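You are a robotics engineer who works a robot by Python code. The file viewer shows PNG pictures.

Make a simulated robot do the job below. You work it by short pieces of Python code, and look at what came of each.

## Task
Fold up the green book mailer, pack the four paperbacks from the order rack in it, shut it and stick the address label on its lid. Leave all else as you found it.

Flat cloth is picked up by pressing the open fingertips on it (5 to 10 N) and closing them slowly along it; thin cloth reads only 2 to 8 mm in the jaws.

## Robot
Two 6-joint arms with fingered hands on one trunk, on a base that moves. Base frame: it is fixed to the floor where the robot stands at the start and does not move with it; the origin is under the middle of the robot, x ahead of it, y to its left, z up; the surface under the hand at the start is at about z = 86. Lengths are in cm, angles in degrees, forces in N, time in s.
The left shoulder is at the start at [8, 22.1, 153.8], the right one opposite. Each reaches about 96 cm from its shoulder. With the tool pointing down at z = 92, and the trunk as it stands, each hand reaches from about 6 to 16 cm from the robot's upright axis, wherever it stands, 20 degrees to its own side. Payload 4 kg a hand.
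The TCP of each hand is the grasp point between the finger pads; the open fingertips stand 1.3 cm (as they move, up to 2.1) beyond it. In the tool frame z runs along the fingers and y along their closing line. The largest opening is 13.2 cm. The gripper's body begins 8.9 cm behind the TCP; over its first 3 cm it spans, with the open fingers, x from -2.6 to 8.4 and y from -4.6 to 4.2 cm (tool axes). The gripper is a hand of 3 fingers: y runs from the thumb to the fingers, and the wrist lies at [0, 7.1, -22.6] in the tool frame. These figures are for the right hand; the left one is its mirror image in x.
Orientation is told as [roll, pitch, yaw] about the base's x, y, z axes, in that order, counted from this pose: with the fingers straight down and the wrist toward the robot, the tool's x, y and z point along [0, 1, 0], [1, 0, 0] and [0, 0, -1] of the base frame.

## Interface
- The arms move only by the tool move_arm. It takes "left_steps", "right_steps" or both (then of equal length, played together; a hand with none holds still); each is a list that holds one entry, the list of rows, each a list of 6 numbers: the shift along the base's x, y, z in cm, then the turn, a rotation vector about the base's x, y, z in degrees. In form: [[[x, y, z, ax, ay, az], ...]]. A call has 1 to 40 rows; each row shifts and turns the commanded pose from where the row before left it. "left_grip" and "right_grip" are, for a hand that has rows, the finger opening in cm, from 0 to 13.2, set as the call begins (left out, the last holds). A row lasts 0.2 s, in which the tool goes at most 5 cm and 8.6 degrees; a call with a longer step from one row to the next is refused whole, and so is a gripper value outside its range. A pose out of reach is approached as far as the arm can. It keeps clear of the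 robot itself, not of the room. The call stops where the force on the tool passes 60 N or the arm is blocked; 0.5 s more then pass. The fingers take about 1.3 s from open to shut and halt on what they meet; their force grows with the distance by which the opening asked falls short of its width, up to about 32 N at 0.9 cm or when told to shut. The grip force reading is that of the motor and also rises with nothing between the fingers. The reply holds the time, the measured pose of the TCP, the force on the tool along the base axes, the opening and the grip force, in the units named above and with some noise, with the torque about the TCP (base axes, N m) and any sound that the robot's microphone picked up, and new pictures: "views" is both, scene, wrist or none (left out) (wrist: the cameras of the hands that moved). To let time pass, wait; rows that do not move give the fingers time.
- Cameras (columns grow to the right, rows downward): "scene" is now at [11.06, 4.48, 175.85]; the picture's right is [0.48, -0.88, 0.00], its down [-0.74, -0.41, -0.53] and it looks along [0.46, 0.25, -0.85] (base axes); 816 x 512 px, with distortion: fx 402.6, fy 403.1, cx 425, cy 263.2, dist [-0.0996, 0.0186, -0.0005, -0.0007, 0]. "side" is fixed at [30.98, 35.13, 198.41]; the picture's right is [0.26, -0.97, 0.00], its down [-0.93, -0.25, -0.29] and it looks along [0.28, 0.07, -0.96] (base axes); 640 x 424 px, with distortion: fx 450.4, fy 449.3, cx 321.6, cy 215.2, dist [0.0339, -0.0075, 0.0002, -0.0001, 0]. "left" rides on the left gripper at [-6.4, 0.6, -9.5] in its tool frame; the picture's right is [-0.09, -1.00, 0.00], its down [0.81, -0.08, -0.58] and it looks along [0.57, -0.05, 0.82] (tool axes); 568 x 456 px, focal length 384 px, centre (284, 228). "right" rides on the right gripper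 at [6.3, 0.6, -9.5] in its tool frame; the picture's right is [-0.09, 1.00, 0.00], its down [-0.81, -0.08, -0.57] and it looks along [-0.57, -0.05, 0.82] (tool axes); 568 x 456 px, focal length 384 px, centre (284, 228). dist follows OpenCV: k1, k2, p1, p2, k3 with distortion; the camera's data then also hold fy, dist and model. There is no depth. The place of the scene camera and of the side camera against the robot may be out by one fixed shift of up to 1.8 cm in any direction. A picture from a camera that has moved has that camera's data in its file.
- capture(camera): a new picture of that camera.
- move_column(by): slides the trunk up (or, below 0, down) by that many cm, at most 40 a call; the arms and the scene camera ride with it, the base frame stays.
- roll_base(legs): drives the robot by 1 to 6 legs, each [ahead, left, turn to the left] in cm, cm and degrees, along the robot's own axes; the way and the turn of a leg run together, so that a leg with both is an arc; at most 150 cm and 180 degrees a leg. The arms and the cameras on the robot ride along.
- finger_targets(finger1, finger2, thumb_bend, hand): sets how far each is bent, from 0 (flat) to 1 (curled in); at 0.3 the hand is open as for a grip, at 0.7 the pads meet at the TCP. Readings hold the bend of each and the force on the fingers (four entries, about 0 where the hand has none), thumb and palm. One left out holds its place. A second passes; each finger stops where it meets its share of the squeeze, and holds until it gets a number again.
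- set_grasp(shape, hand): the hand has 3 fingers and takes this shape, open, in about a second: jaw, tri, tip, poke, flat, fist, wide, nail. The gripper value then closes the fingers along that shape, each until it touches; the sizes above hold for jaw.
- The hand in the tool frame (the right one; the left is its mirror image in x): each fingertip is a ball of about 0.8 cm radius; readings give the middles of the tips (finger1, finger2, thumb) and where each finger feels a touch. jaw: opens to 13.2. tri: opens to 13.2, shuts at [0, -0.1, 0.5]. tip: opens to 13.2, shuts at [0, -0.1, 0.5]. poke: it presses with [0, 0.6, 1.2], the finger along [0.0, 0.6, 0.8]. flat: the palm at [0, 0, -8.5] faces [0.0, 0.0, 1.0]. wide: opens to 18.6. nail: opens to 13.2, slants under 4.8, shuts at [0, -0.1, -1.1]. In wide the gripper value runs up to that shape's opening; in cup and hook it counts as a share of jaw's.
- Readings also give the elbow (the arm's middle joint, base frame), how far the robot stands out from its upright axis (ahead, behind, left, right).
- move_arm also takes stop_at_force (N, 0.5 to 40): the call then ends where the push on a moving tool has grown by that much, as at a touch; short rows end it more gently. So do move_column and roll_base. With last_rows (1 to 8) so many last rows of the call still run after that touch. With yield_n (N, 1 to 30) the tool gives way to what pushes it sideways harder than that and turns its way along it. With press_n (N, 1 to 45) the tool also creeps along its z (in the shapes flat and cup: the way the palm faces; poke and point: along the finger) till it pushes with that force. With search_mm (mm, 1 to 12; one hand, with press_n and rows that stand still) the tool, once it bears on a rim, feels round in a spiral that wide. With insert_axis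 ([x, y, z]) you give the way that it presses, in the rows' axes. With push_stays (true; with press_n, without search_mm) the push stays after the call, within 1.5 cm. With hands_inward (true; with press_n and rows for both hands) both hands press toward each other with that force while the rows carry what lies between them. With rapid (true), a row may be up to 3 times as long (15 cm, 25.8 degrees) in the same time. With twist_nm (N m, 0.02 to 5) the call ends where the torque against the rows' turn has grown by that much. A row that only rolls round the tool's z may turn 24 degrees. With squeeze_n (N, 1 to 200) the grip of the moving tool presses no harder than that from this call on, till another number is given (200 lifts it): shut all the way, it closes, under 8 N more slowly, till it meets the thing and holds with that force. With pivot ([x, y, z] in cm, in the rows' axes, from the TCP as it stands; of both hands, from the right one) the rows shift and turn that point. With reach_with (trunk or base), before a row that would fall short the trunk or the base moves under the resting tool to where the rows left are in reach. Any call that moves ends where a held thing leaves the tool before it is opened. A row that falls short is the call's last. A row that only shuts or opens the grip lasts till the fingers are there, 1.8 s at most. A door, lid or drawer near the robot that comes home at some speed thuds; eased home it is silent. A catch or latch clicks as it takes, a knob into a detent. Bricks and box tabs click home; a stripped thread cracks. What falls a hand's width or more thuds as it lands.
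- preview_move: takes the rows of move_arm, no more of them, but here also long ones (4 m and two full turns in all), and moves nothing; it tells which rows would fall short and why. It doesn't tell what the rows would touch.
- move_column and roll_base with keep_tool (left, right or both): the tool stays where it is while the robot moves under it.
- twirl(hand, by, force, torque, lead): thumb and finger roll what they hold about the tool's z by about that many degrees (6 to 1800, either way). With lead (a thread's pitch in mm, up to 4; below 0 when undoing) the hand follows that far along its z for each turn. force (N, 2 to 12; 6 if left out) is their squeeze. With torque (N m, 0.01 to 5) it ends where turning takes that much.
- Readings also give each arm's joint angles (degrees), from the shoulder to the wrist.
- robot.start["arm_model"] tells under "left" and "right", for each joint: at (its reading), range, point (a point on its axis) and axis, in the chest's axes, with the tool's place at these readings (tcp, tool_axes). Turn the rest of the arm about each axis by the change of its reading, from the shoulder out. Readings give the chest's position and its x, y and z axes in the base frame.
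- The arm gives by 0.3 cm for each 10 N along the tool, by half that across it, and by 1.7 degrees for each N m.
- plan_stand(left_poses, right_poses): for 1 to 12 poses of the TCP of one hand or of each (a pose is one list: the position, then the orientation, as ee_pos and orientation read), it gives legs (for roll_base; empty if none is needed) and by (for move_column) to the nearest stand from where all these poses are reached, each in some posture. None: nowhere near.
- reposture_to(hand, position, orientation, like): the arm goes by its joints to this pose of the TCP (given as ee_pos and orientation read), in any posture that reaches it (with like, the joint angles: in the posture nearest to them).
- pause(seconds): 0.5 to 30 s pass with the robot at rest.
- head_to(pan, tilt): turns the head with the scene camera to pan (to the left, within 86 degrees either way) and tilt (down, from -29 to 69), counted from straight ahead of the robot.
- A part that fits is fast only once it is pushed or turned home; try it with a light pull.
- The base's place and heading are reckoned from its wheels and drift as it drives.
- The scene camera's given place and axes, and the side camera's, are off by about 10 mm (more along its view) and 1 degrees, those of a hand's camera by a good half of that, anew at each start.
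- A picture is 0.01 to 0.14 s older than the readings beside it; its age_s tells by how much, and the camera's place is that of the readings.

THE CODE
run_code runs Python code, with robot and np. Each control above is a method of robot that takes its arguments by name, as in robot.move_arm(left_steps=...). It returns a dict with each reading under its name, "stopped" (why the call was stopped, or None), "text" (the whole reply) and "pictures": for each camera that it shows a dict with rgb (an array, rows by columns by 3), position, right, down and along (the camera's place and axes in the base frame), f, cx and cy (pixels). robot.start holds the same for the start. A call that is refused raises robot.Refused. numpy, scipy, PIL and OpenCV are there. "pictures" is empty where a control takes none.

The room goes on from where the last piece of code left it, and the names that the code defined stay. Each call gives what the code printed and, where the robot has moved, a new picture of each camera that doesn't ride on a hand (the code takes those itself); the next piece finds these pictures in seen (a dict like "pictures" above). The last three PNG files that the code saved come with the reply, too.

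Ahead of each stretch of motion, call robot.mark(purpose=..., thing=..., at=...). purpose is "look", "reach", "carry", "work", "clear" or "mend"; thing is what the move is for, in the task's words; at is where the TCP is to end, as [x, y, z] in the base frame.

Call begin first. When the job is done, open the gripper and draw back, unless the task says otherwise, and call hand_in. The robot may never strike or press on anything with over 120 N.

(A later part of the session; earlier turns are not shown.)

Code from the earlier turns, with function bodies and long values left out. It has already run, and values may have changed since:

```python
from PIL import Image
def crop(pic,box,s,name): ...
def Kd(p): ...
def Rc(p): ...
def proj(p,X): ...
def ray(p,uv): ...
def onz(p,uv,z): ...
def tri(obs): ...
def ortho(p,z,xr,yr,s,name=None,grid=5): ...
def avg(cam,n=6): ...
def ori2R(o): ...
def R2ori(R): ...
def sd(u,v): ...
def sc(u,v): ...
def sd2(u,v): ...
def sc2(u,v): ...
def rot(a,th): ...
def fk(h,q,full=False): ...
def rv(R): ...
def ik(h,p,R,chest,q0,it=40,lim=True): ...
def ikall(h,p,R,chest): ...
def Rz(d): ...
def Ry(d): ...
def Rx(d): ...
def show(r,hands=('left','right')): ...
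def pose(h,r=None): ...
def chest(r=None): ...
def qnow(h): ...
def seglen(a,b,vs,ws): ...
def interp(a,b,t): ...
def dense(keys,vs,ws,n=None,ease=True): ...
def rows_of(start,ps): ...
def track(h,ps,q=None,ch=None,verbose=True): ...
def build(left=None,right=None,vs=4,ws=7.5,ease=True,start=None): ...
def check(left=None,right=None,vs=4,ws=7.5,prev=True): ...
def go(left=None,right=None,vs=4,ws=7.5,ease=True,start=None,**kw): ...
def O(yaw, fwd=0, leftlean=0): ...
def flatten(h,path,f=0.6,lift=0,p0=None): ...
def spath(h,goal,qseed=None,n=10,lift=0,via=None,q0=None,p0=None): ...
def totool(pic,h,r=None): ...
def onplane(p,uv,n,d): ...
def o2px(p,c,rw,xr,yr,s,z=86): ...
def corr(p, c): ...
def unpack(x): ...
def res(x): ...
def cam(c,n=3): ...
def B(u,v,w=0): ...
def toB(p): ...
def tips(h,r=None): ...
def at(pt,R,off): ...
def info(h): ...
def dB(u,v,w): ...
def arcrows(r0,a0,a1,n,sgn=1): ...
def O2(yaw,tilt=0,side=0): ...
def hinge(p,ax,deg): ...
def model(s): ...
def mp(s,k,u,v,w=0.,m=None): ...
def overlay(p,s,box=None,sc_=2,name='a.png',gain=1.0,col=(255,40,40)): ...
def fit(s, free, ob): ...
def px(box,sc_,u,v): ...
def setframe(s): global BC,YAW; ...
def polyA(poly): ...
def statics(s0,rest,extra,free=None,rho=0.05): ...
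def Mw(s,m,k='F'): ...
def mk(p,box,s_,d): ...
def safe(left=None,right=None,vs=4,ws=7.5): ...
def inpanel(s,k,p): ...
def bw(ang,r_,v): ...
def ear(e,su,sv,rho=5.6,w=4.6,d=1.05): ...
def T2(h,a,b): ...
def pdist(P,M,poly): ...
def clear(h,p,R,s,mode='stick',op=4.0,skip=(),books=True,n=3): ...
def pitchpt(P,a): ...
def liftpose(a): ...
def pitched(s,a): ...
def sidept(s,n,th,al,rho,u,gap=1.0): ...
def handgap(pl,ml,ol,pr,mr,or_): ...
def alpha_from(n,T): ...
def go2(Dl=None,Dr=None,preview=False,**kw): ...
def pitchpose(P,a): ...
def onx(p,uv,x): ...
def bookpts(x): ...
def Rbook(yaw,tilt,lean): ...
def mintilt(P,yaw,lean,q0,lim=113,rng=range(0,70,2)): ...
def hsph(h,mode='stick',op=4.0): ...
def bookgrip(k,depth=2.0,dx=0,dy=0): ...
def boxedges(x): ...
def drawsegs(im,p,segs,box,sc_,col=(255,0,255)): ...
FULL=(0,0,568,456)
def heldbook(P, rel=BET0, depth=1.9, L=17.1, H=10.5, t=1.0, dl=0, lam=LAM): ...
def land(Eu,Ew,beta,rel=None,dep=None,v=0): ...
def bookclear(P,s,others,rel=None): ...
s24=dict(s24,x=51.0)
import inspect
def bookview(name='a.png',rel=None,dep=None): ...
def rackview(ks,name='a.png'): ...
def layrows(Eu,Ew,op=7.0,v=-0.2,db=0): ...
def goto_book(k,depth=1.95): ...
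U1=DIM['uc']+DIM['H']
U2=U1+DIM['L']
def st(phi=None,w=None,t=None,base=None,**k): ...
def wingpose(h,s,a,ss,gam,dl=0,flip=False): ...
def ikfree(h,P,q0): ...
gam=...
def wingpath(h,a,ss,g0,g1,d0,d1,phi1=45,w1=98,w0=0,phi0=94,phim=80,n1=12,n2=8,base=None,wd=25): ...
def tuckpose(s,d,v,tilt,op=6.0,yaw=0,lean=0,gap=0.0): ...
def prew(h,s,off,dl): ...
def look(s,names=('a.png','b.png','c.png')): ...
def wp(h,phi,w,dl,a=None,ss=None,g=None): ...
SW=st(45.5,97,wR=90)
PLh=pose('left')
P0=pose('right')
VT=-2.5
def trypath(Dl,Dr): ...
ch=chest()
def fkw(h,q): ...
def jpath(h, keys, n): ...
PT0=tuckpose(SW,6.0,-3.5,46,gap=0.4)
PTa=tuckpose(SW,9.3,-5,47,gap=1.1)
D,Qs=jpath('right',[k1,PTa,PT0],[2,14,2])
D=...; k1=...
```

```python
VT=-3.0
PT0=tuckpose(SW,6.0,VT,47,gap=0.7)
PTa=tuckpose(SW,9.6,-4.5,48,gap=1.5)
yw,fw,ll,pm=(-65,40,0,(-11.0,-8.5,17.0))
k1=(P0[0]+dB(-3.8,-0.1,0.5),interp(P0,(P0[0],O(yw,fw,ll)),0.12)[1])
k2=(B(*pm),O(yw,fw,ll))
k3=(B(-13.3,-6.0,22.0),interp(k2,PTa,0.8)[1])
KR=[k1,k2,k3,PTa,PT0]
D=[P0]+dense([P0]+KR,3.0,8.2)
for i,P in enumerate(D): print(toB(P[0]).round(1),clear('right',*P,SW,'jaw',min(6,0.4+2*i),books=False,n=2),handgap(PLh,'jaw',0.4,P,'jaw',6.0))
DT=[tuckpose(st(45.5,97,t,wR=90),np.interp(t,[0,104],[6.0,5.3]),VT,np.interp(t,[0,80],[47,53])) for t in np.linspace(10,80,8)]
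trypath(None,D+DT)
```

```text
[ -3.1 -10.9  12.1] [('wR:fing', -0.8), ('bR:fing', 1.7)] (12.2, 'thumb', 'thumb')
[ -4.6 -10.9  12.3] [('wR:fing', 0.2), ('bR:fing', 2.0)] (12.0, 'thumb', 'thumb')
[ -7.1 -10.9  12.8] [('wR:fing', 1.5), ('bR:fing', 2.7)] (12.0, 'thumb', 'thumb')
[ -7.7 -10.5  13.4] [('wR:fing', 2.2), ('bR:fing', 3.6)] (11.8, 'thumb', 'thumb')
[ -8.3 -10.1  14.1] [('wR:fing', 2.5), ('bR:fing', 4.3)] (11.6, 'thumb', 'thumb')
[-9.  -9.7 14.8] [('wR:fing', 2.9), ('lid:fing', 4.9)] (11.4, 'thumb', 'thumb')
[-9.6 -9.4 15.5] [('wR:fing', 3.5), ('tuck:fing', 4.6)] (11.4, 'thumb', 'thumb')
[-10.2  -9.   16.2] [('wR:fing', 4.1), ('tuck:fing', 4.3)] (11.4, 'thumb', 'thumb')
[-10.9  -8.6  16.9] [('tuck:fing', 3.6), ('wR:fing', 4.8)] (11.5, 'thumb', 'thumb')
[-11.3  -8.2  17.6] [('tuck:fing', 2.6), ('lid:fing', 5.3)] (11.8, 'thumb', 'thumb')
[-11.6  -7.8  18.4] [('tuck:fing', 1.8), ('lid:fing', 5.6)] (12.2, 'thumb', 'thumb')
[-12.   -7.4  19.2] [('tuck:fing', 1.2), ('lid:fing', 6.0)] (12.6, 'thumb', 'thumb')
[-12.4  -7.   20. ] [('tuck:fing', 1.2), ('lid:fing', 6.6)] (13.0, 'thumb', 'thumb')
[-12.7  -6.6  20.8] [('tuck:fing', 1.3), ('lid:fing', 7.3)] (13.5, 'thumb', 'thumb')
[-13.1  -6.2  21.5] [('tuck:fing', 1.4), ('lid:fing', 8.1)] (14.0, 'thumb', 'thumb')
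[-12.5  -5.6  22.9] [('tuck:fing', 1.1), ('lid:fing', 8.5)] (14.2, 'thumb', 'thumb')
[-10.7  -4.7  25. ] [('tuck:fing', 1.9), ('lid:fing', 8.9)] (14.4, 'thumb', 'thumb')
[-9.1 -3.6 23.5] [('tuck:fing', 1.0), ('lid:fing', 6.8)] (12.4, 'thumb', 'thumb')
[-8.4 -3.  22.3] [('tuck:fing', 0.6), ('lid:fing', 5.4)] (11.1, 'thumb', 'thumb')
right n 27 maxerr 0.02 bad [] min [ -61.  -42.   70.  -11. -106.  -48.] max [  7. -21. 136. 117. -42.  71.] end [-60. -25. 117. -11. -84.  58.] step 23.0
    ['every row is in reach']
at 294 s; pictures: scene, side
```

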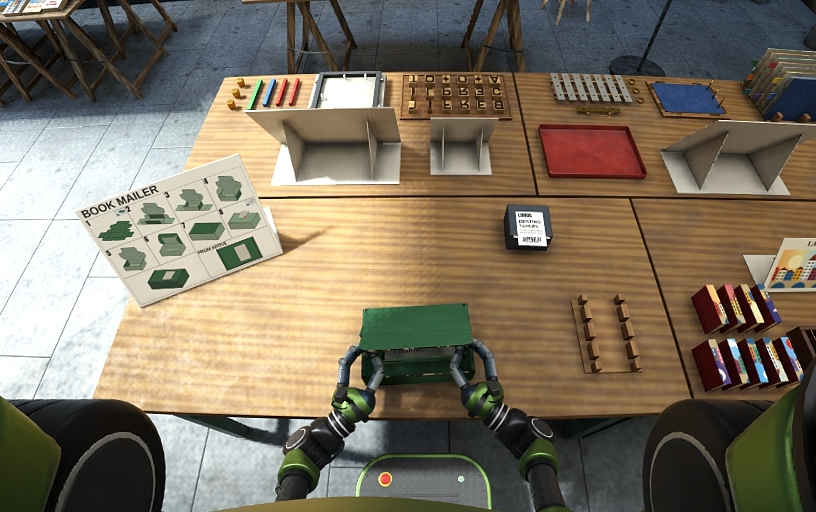

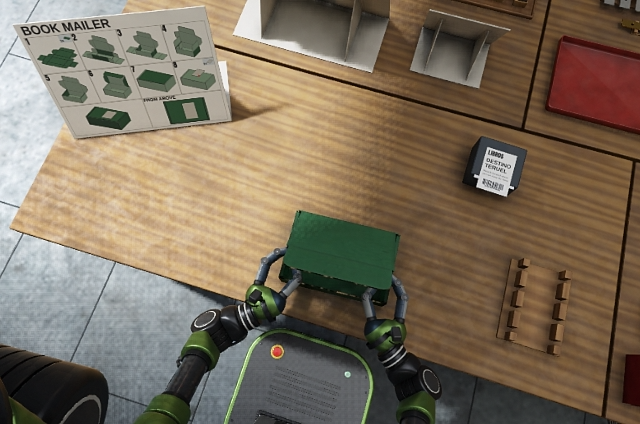

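```python
robot.mark(purpose='reach',thing="book mailer's tuck flap",at=PT0[0].round(1).tolist())
r=go2(None,[P0]+D,right_grip=6.0); show(r,('left',)); info('left'); info('right')
look(SW)
```

```text
t 299.6 stopped: None | base [8.76, 35.29, -1.8] chest [8.63, 35.39, 158.15]
  right [42.47, 31.6, 108.62] [-0.2, -46.8, 0.8] F [-0.6, 0.0, 0.0] T [0.01, -0.02, 0.01] w 6.02 gf 0.2 ff [0.1, 0.0, 0.1, 0.0, 0.0, 0.1] q [-53.0, -20.6, 0.0, 129.5, -5.4, -104.5, 48.4]
  > right joints allow a turn about the tool's z of: [100.0, -20.0]
t 299.6 stopped: None | base [8.76, 35.29, -1.8] chest [8.63, 35.39, 158.15]
  left [47.74, 45.5, 98.55] [-94.2, 4.1, 77.6] F [-1.7, 1.9, 2.3] T [0.02, -0.01, 0.06] w 0.39 gf 10.4 ff [4.6, 5.8, 0.1, 0.0, 8.6, 0.1] q [2.7, -25.4, 0.0, 71.8, 121.6, -68.3, -51.2]
  > right joints allow a turn about the tool's z of: [100.0, -20.0]
  tips(B) [[-2.47, 11.69, 13.43], [-2.3, 11.59, 11.01], [-2.88, 10.1, 12.32]] touch [[-1.13, 0.13, 0.61], [1.18, 0.17, 0.61], [0.0, -0.46, 0.07]]
  tips(B) [[-5.32, -1.52, 24.73], [-5.34, -4.01, 24.7], [-10.77, -2.72, 19.15]] touch None
at 300 s; pictures: scene, side, a.png, b.png, c.png
```

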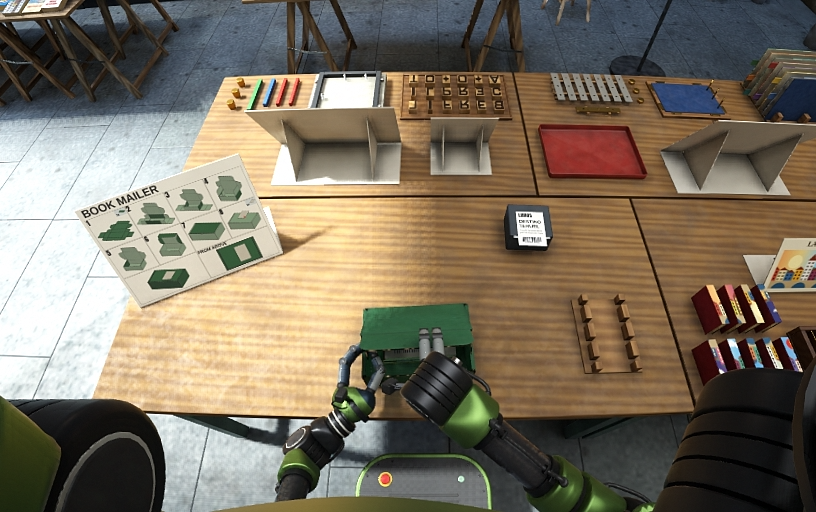

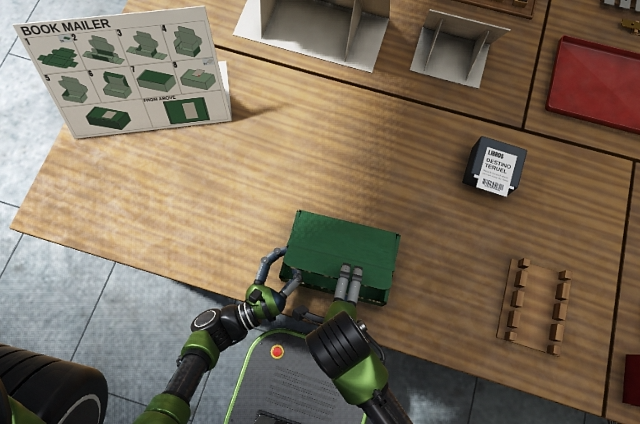

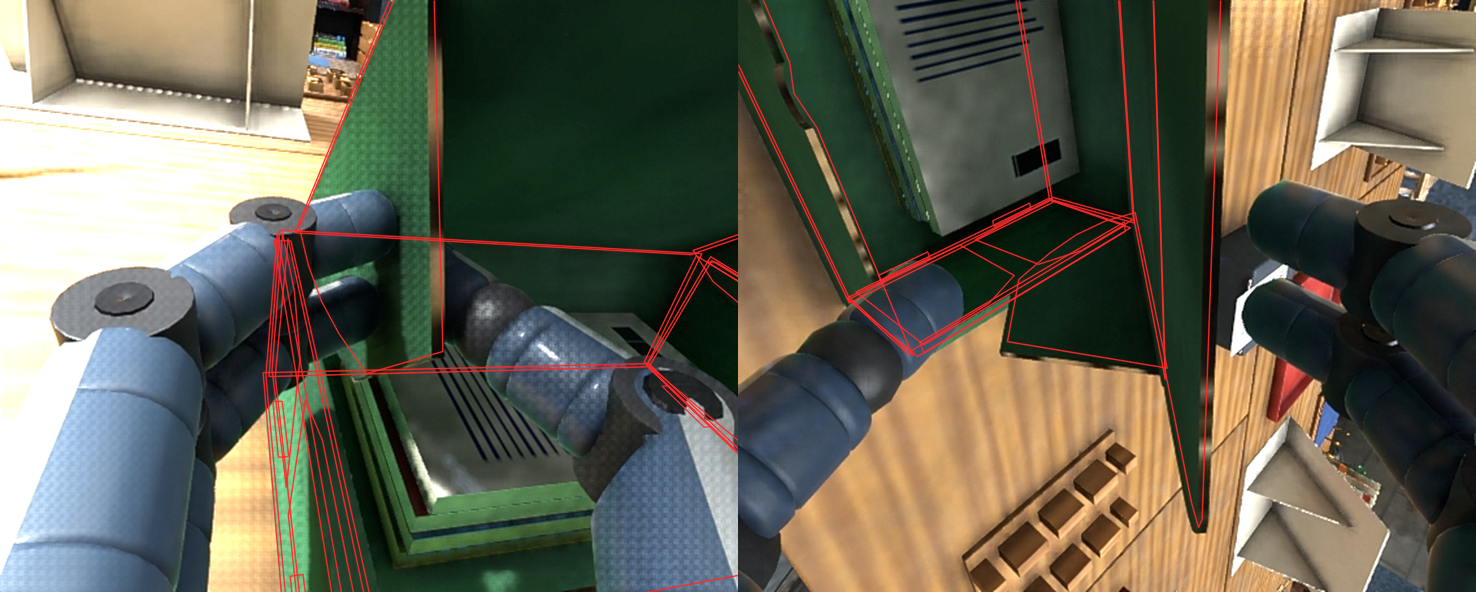

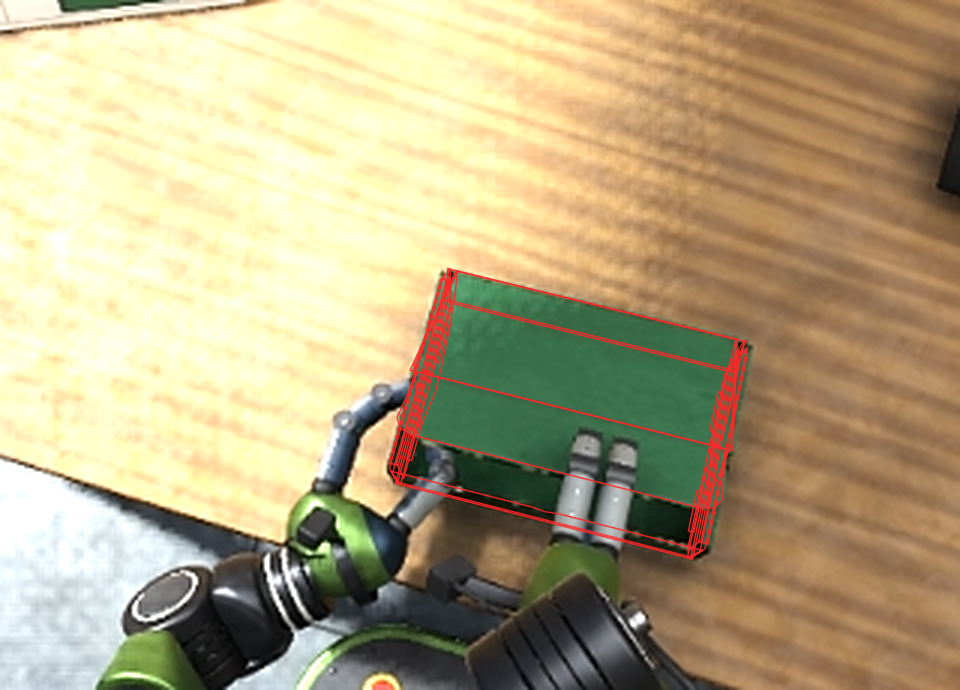

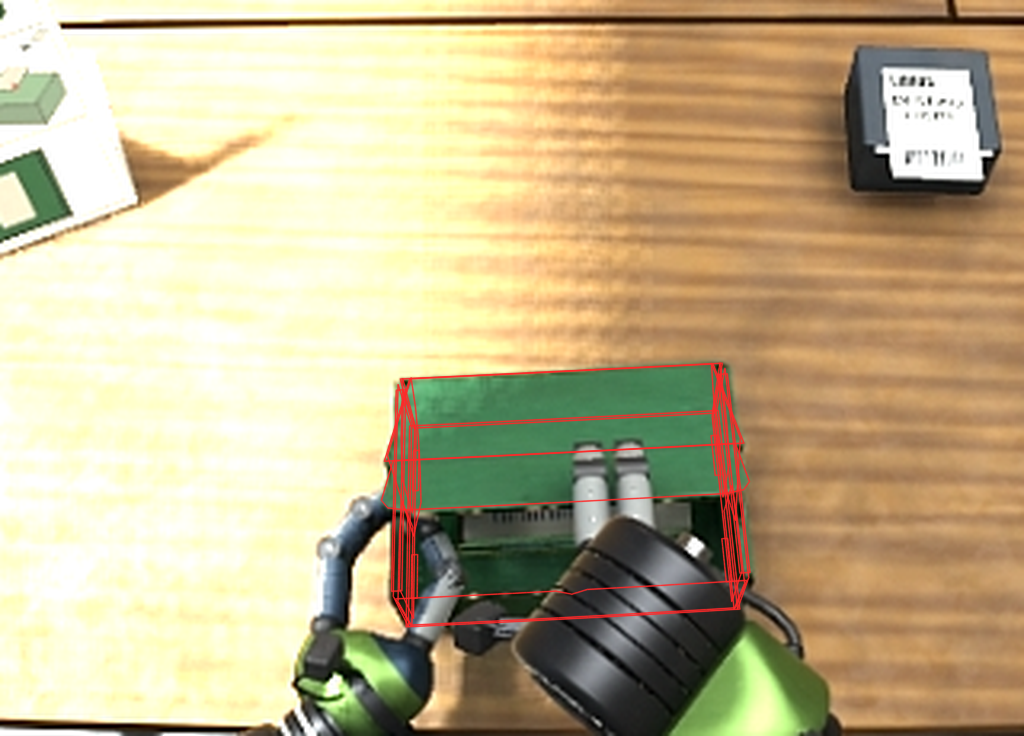

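```python
PLh=pose('left')
ts=[0,8,18,28,38,48,58,67,75,80,82]
SS=[st(45.5,97,t,wR=90) for t in ts]
DT=[tuckpose(s,np.interp(t,[0,82],[6.1,5.4]),VT,np.interp(t,[0,82],[47,52])) for s,t in zip(SS,ts)]
print([clear('left',*PLh,s,'jaw',0.4,skip=[k for k in model(s24) if k!='tuck'],books=False,n=1)[0] for s in SS[-4:]],handgap(PLh,'jaw',0.4,DT[-1],'jaw',6.0))
go2(None,DT,preview=True)
robot.mark(purpose='work',thing="book mailer's tuck flap",at=DT[-1][0].round(1).tolist())
r=go2(None,DT); show(r,('left',)); info('left'); info('right')
look(SS[-1])
```

```text
[('tuck:thumb', 3.1), ('tuck:thumb', 2.1), ('tuck:thumb', 1.5), ('tuck:thumb', 1.3)] (8.4, 'palm', 'cam')
right n 11 maxerr 0.02 bad [] min [ -60.  -25.  117.  -10. -103.   49.] max [-54. -21. 129.  -5. -85.  57.] end [-59. -25. 117. -10. -85.  57.] step 2.0
t 302.4 stopped: None | base [8.76, 35.29, -1.8] chest [8.68, 35.38, 158.15]
  right [40.74, 31.15, 100.72] [0.0, -52.4, 0.5] F [-2.5, 0.0, 4.6] T [0.02, -0.23, -0.01] w 6.0 gf 0.0 ff [3.1, 1.4, 0.1, 0.1, 0.1, 0.0] q [-60.1, -25.8, 0.0, 117.4, -10.5, -84.9, 57.5]
  > right joints allow a turn about the tool's z of: [80.0, -250.0]
t 302.4 stopped: None | base [8.76, 35.29, -1.8] chest [8.68, 35.38, 158.15]
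  left [47.72, 45.52, 98.28] [-94.0, 3.9, 77.6] F [0.2, 1.1, -4.4] T [0.06, 0.04, 0.02] w 0.35 gf 10.1 ff [3.6, 5.8, 0.0, 0.0, 7.7, 0.1] q [2.5, -25.2, 0.0, 71.6, 121.8, -68.2, -51.3]
  > right joints allow a turn about the tool's z of: [80.0, -250.0]
  tips(B) [[-2.48, 11.7, 13.16], [-2.31, 11.54, 10.69], [-2.9, 10.12, 12.04]] touch [[-1.13, 0.09, 0.66], [1.18, 0.11, 0.67], [0.06, -0.29, 0.16]]
  tips(B) [[-7.31, -1.97, 17.12], [-7.33, -4.46, 17.08], [-12.19, -3.14, 11.03]] touch [[1.17, 3.84, 1.46], [-1.11, 3.81, 1.45], None]
at 302 s; pictures: scene, side, a.png, b.png, c.png
```

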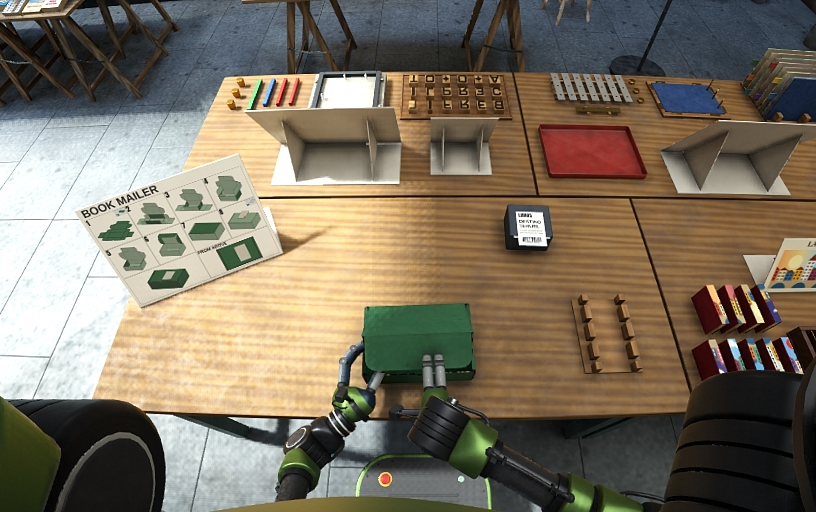

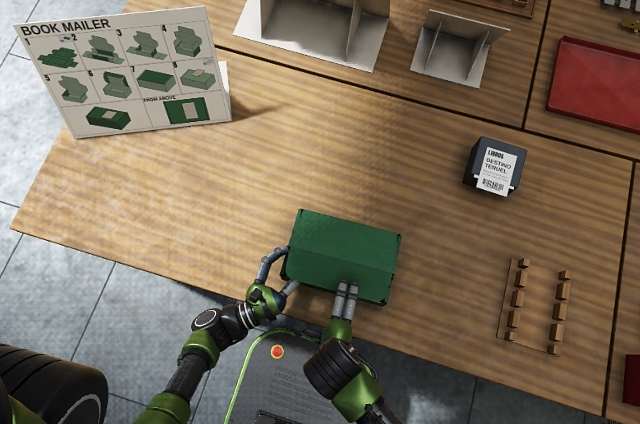

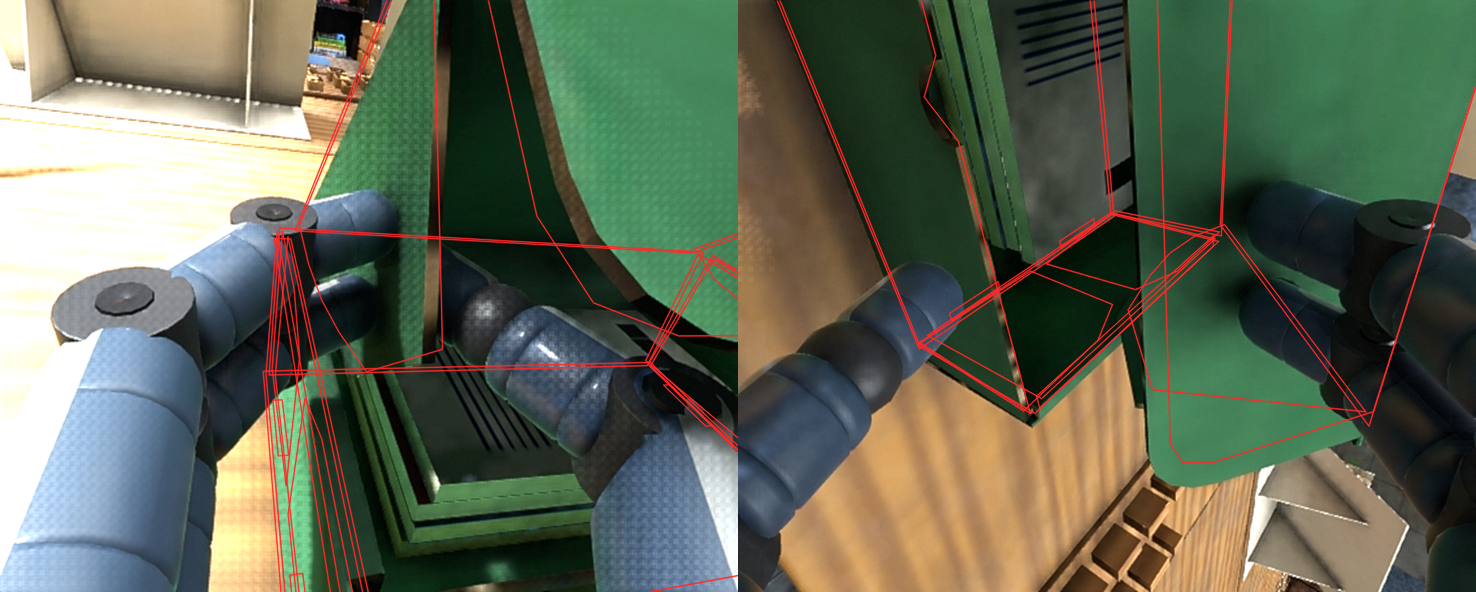

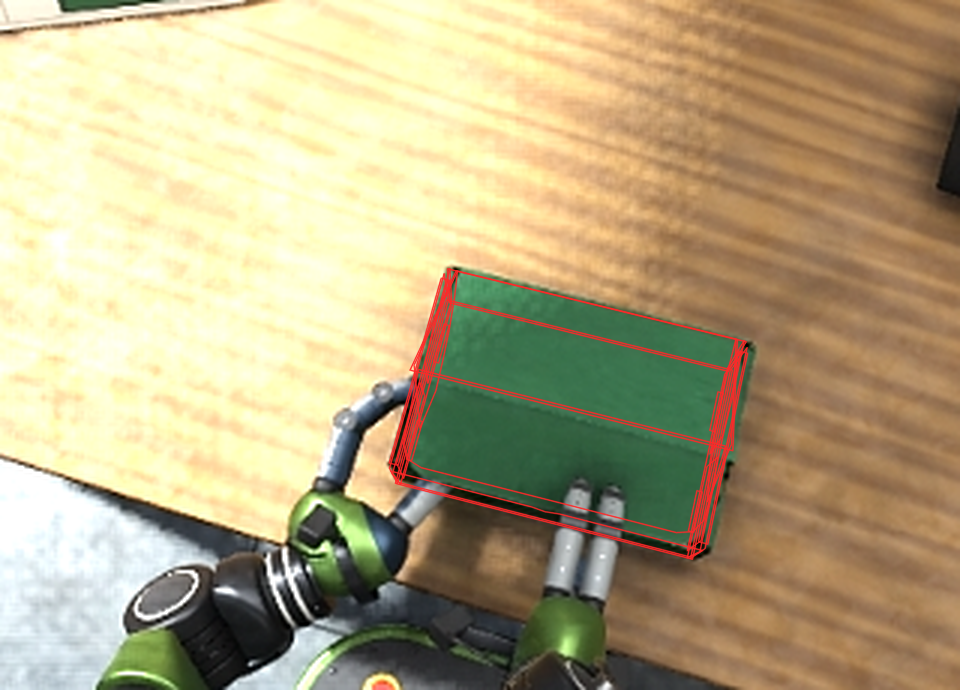

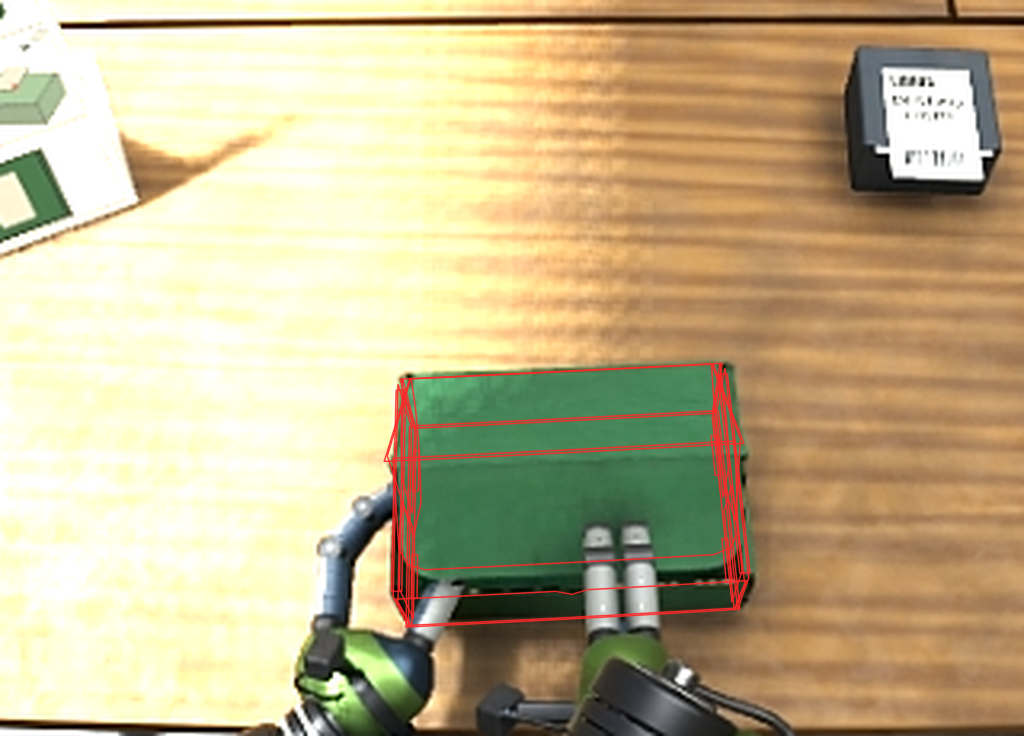

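```python
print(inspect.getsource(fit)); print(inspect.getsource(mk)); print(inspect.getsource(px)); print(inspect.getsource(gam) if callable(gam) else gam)
pl=cam('left',4); pr=cam('right',4); ps=cam('side',6); pc=cam('scene',6)
def gm(p,box,sc,name,g=0.6):
    a=(255*(np.clip(p['rgb'],0,255)/255.)**g).astype(np.uint8)
    Image.fromarray(a).crop(box).resize((int((box[2]-box[0])*sc),int((box[3]-box[1])*sc)),Image.LANCZOS).save(name)
gm(pr,FULL,2,'a.png'); gm(ps,(260,190,420,320),7,'b.png'); gm(pc,(345,290,490,400),8,'c.png')
```

```text
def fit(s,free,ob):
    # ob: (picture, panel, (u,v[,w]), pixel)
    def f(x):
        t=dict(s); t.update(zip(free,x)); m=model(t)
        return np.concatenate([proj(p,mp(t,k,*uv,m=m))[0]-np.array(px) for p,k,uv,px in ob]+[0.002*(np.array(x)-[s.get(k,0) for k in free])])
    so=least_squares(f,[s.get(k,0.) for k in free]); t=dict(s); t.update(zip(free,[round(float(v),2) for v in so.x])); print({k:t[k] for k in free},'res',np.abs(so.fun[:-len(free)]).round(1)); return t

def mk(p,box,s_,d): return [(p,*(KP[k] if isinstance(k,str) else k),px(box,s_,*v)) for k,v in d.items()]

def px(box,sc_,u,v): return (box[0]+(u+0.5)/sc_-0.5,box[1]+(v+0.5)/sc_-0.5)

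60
at 302 s; pictures: a.png, b.png, c.png
```

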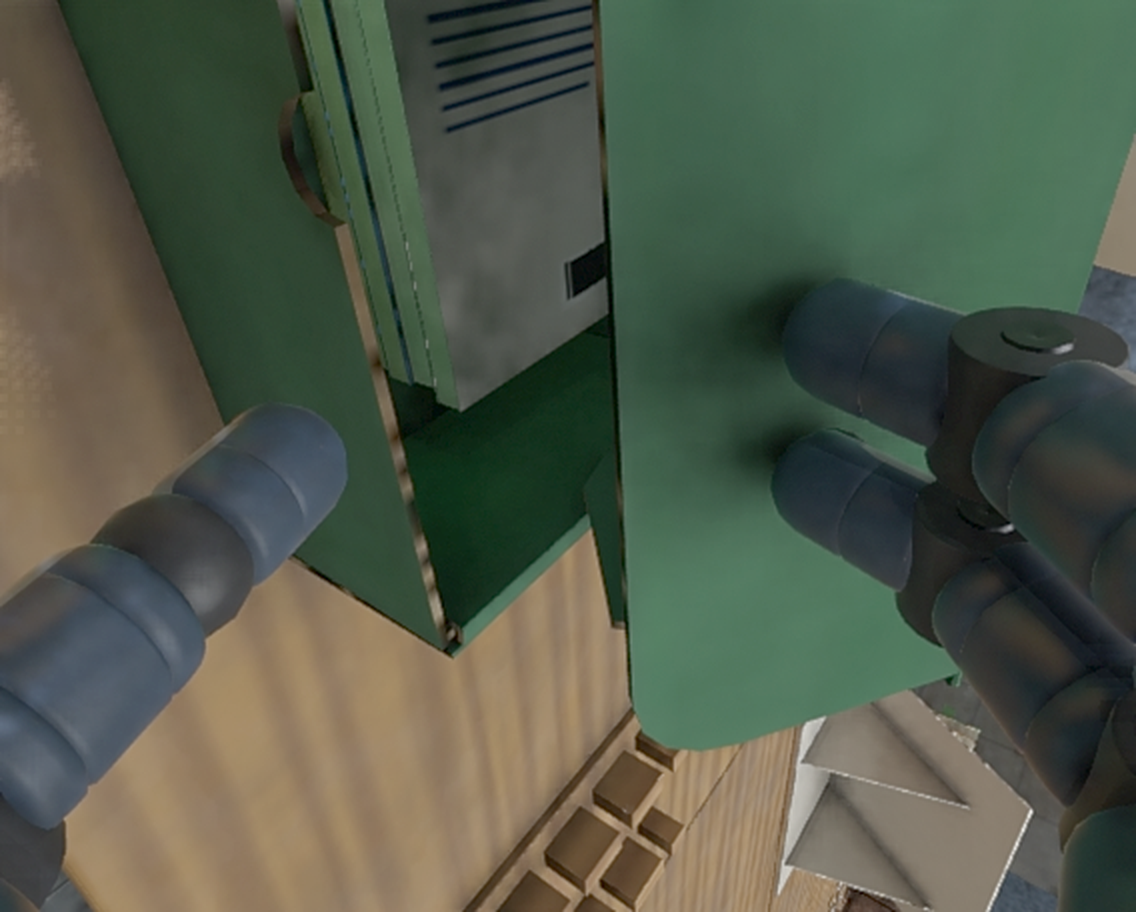

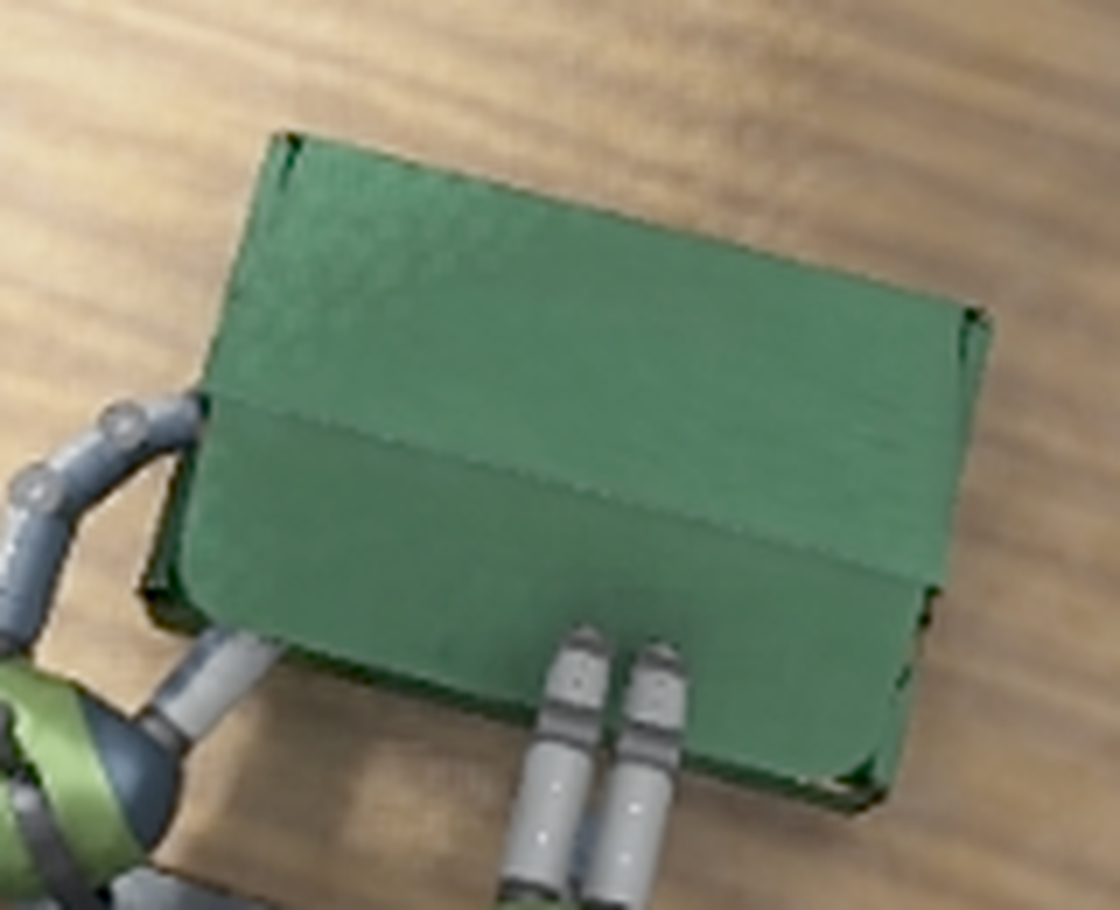

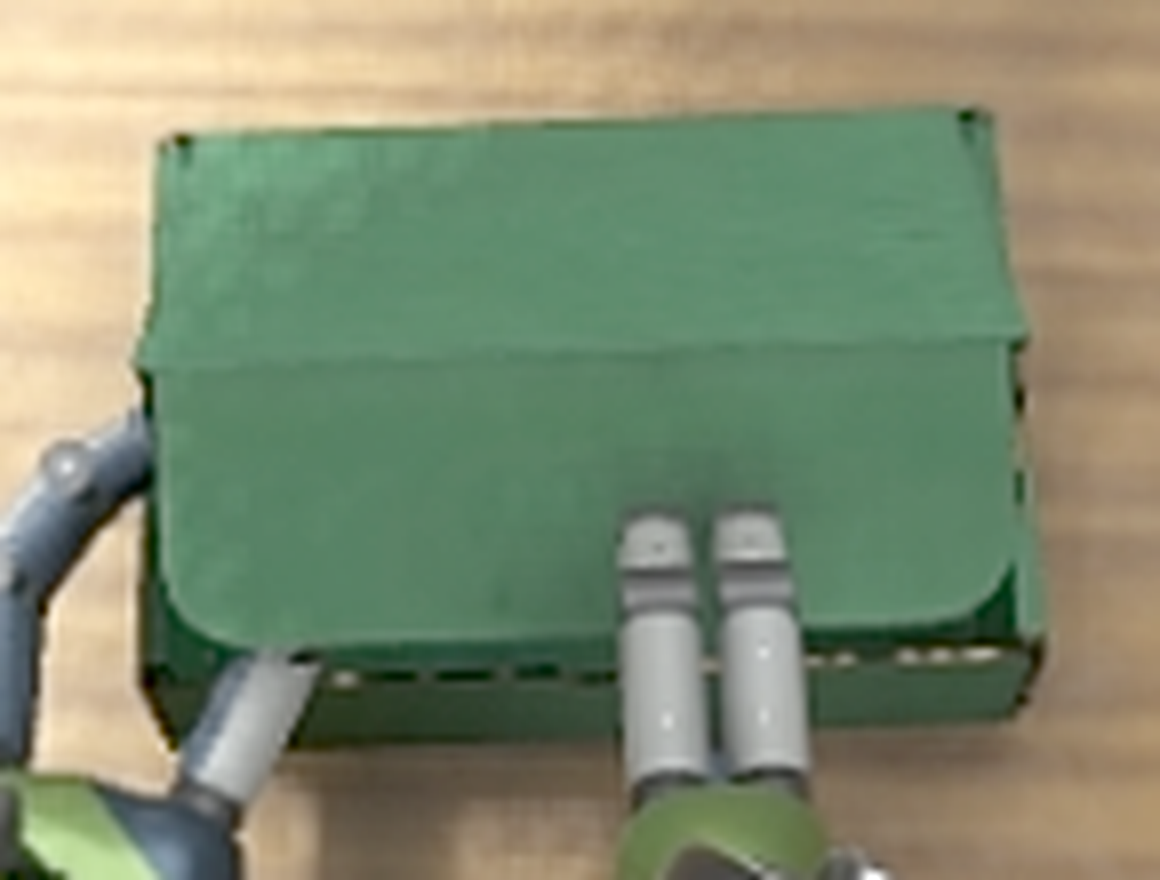

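```python
ob=[]
def add(p,box,sc_,k,uvw,pix): ob.append((p,k,uvw,px(box,sc_,*pix)))
b1=(260,190); b2=(345,290); b3=(0,0)
add(ps,b1,7,'lid',(U1,11.55,-0.3),(305,135)); add(ps,b1,7,'lid',(U1,-11.55,-0.3),(962,310))
add(ps,b1,7,'lid',(U2,11.6,-0.3),(203,385)); add(ps,b1,7,'lid',(U2,-11.6,-0.3),(941,588))
add(ps,b1,7,'oL',(-8.1,20.75,-0.3),(140,592)); add(ps,b1,7,'oR',(-8.1,-20.75,-0.3),(888,795))
add(pc,b2,8,'lid',(U2,11.6,-0.3),(135,365)); add(pc,b2,8,'lid',(U2,-11.6,-0.3),(1030,338))
add(pc,b2,8,'lid',(U1,11.55,-0.3),(195,135)); add(pc,b2,8,'lid',(U1,-11.55,-0.3),(958,106))
add(pc,b2,8,'oL',(-8.1,20.75,-0.3),(142,675)); add(pc,b2,8,'oR',(-8.1,-20.75,-0.3),(1045,635))
add(pr,b3,2,'oR',(-8.1,-20.75,-0.3),(453,657)); add(pr,b3,2,'F',(-16.3,-1.1,-0.3),(335,227)); add(pr,b3,2,'F',(-16.3,1.1,-0.3),(300,97))
add(pr,b3,2,'tuck',(U2+7.5,-9.2,-0.3),(633,703)); add(pr,b3,2,'tuck',(U2+0.1,-11,-0.3),(950,678))
add(pc,b2,8,'tuck',(U2+7.5,8.9,-0.3),(255,647)); add(pc,b2,8,'tuck',(U2+7.5,-8.9,-0.3),(925,620))
s25=fit(st(45,97,80,wR=88),['x','y','yaw','lid','tuck','B','F'],ob)
print('phi',180-s25['B']-s25['lid'])
def look(s,names=('a.png','b.png','c.png'),hands=('left','right')):
    ims=[overlay(cam(h,2),s,FULL,1.3,None,1.7) for h in hands]
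    if ims: Image.fromarray(np.hstack(ims)).save(names[0])
    overlay(cam('side',3),s,(230,160,450,340),4.5,names[1],1.5); overlay(cam('scene',3),s,(310,260,530,420),4.8,names[2],1.4)
look(s25)
print('finger gap to tuck', [((t-model(s25)['tuck'][0][:3,3])@model(s25)['tuck'][0][:3,:3]-[U2,0,0]).round(2) for t in tips('right')[:2]])
```

```text
{'x': 50.84, 'y': 34.08, 'yaw': -0.8, 'lid': 47.64, 'tuck': 82.47, 'B': 88.45, 'F': 88.9} res [0.9 0.5 0.6 0.7 1.3 0.8 0.7 0.2 0.3 0.1 0.1 0.9 0.6 0.8 0.7 0.6 0.9 0.3 0.6 1.3 0.4 0.4 0.5 2.2 0.2 1.6 0.4 1.1 0.7 0.2 2.2 0.9 1.9 2.3 0.8 0.7 1.1 0.2]
phi 43.91
finger gap to tuck [array([ 4.48, -1.78, -1.29]), array([ 4.48, -4.27, -1.23])]
at 302 s; pictures: a.png, b.png, c.png
```

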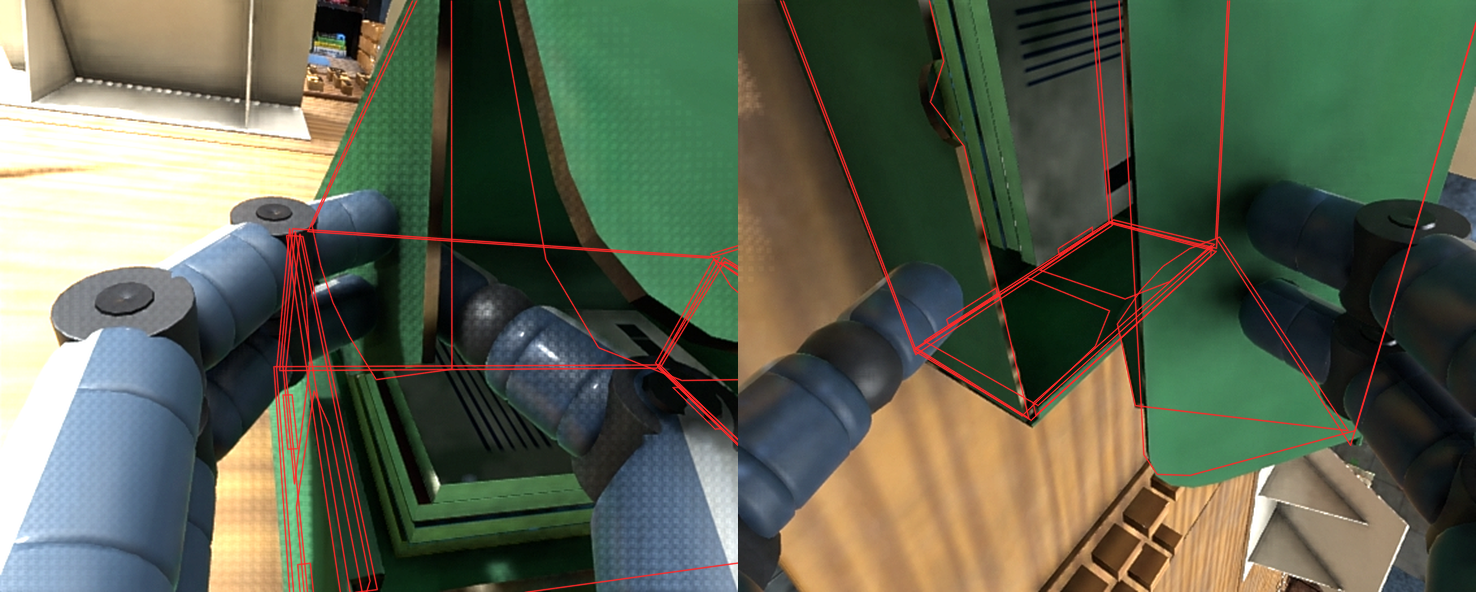

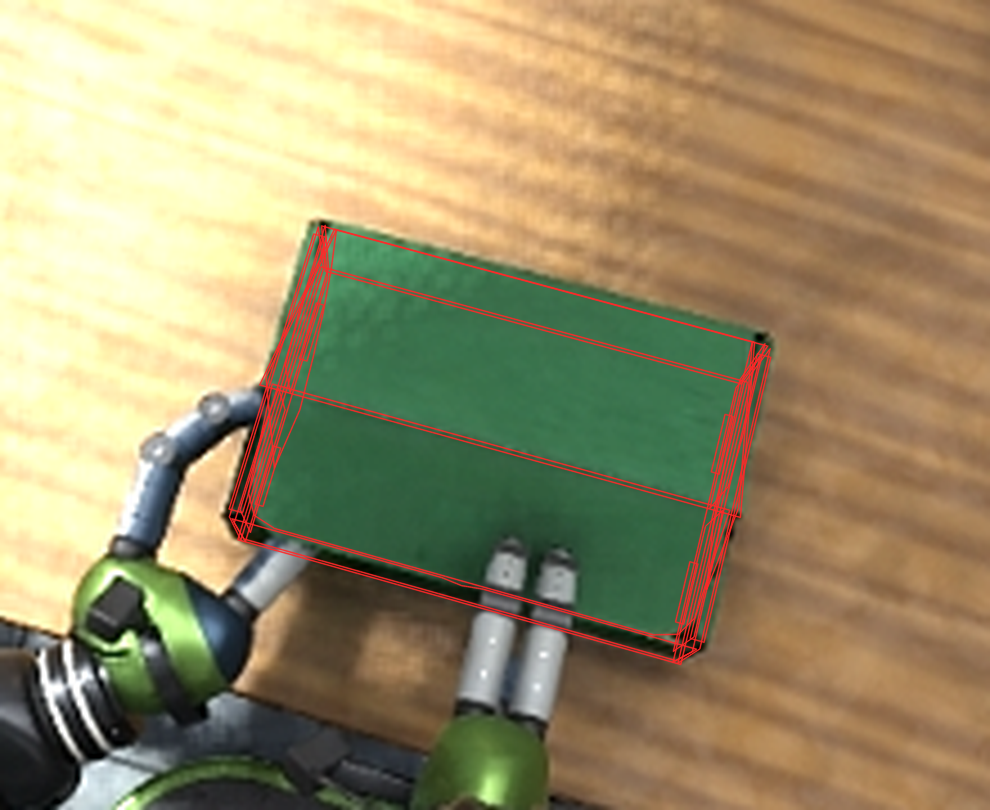

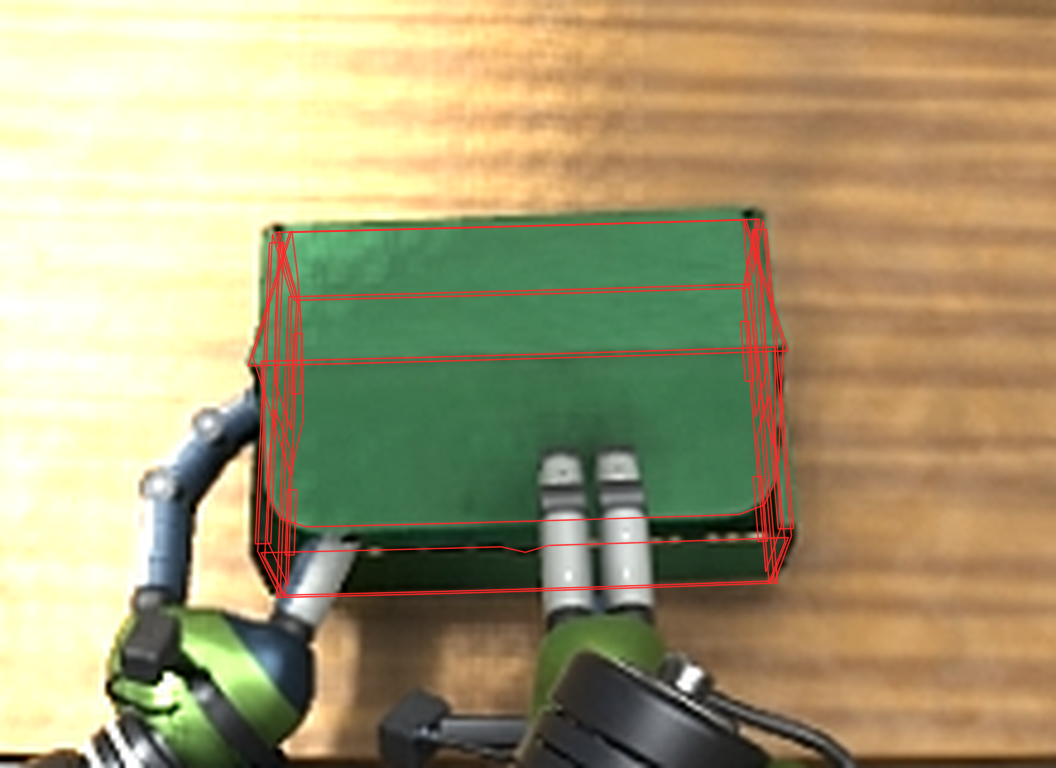

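```python
s24.update(x=s25['x'],y=s25['y'],yaw=s25['yaw'],B=88,F=88.5); setframe(s24)
S1=st(44,90,82.5,wR=88)
OPL=2.8
def lidpose(s,a,v,yaw=80,fwd=8,ll=0,gap=0.0,op=OPL):
    R=O(yaw,fwd,ll); M=model(s)['lid'][0]; nrm=-M[:3,2]
    T=np.array([[1.2,op/2+0.83,0.48],[-1.2,op/2+0.83,0.48],[0,-(op/2+0.85),0.42]])
    low=((T@R.T)@nrm).min()
    c=mp(s,'lid',U1+a,v,-0.3)+nrm*(0.8+gap-low)   # TCP over the lid point, lowest tip touching
    return c,R
P0=pose('left'); PRh=pose('right')
PLt=lidpose(S1,12.0,1.8,gap=0.6)
k1=(P0[0]+dB(-4.3,0.5,-0.1),P0[1])
k2=(P0[0]+dB(-5.0,5.2,0.9),interp(P0,PLt,0.14)[1])
k3=(B(-2.0,16.0,19.5),interp(P0,PLt,0.55)[1])
k4=(B(1.2,9.0,21.3),interp(P0,PLt,0.88)[1])
KLf=[k1,k2,k3,k4,PLt]
D=[P0]+dense([P0]+KLf,2.6,8.0)
for i,P in enumerate(D): print(toB(P[0]).round(1),clear('left',*P,S1,'jaw',min(OPL,0.4+2*i),books=False,n=2),handgap(P,'jaw',OPL,PRh,'jaw',6.0))
Q,E=track('left',D); print(Q[:,:2].round().astype(int).tolist())
trypath(D,None)
```

```text
[-3.3 11.4 12. ] [('wL:fing', -0.3), ('tuck:thumb', 1.1)] (8.9, 'thumb', 'fing')
[-4.5 11.5 12. ] [('wL:fing', 0.8), ('tuck:thumb', 1.2)] (8.7, 'cam', 'cam')
[-7.  11.8 11.9] [('tuck:thumb', 1.3), ('wL:fing', 1.5)] (8.4, 'cam', 'cam')
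[-7.9 13.8 12.3] [('tuck:thumb', 1.3), ('wL:thumb', 1.6)] (8.8, 'thumb', 'cam')
[-8.2 16.2 12.8] [('tuck:thumb', 2.3), ('wL:thumb', 2.8)] (9.6, 'thumb', 'cam')
[-7.1 16.5 14.1] [('tuck:thumb', 1.5), ('wL:thumb', 2.6)] (9.2, 'thumb', 'cam')
[-5.7 16.4 15.6] [('tuck:thumb', 1.0), ('wL:thumb', 2.0)] (8.5, 'palm', 'cam')
[-4.3 16.2 17. ] [('tuck:thumb', 1.0), ('wL:thumb', 1.6)] (8.6, 'palm', 'cam')
[-3.  16.1 18.5] [('lid:thumb', 1.0), ('tuck:thumb', 1.1)] (9.6, 'palm', 'cam')
[-1.7 15.4 19.6] [('lid:thumb', 0.6), ('wL:thumb', 0.7)] (10.8, 'palm', 'cam')
[-0.9 13.5 20.1] [('lid:thumb', 1.0), ('wL:thumb', 1.1)] (10.4, 'thumb', 'fing')
[ 0.  11.6 20.6] [('lid:thumb', 1.8), ('tuck:thumb', 2.2)] (9.5, 'thumb', 'fing')
[ 0.9  9.7 21.1] [('lid:fing', 2.2), ('wL:fing', 2.4)] (9.2, 'thumb', 'fing')
[ 1.3  7.6 20.7] [('lid:fing', 2.2), ('wL:fing', 2.6)] (8.2, 'thumb', 'fing')
[ 1.4  5.3 19.6] [('lid:fing', 1.5), ('tuck:fing', 2.8)] (7.2, 'thumb', 'fing')
[ 1.5  3.  18.6] [('lid:fing', 0.9), ('tuck:thumb', 2.6)] (6.6, 'thumb', 'fing')
[ 1.5  1.8 18.1] [('lid:fing', 0.6), ('tuck:thumb', 2.6)] (6.5, 'thumb', 'fing')
left n 17 maxerr 0.02 bad [] min [-21. -38.  71.  36. -94. -52.] max [ 47.  -2. 125. 121. -69. 105.] end [-21.  -2. 109.  36. -90. 105.] step 21.0
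[[3, -25], [5, -26], [8, -29], [29, -32], [47, -34], [40, -37], [31, -38], [23, -37], [17, -35], [11, -31], [3, -27], [-3, -21], [-8, -14], [-12, -10], [-16, -7], [-19, -4], [-21, -2]]
left n 17 maxerr 0.02 bad [] min [-21. -38.  71.  36. -94. -52.] max [ 47.  -2. 125. 121. -69. 105.] end [-21.  -2. 109.  36. -90. 105.] step 21.0
    ["left hand would fall short: row 4, 5, 6 (row 4: the arm would meet the robot's body; short by 1.2 cm and 3.0 degrees; another posture of the arm reaches the last pose; wi"]
at 302 s; pictures: scene, side
```

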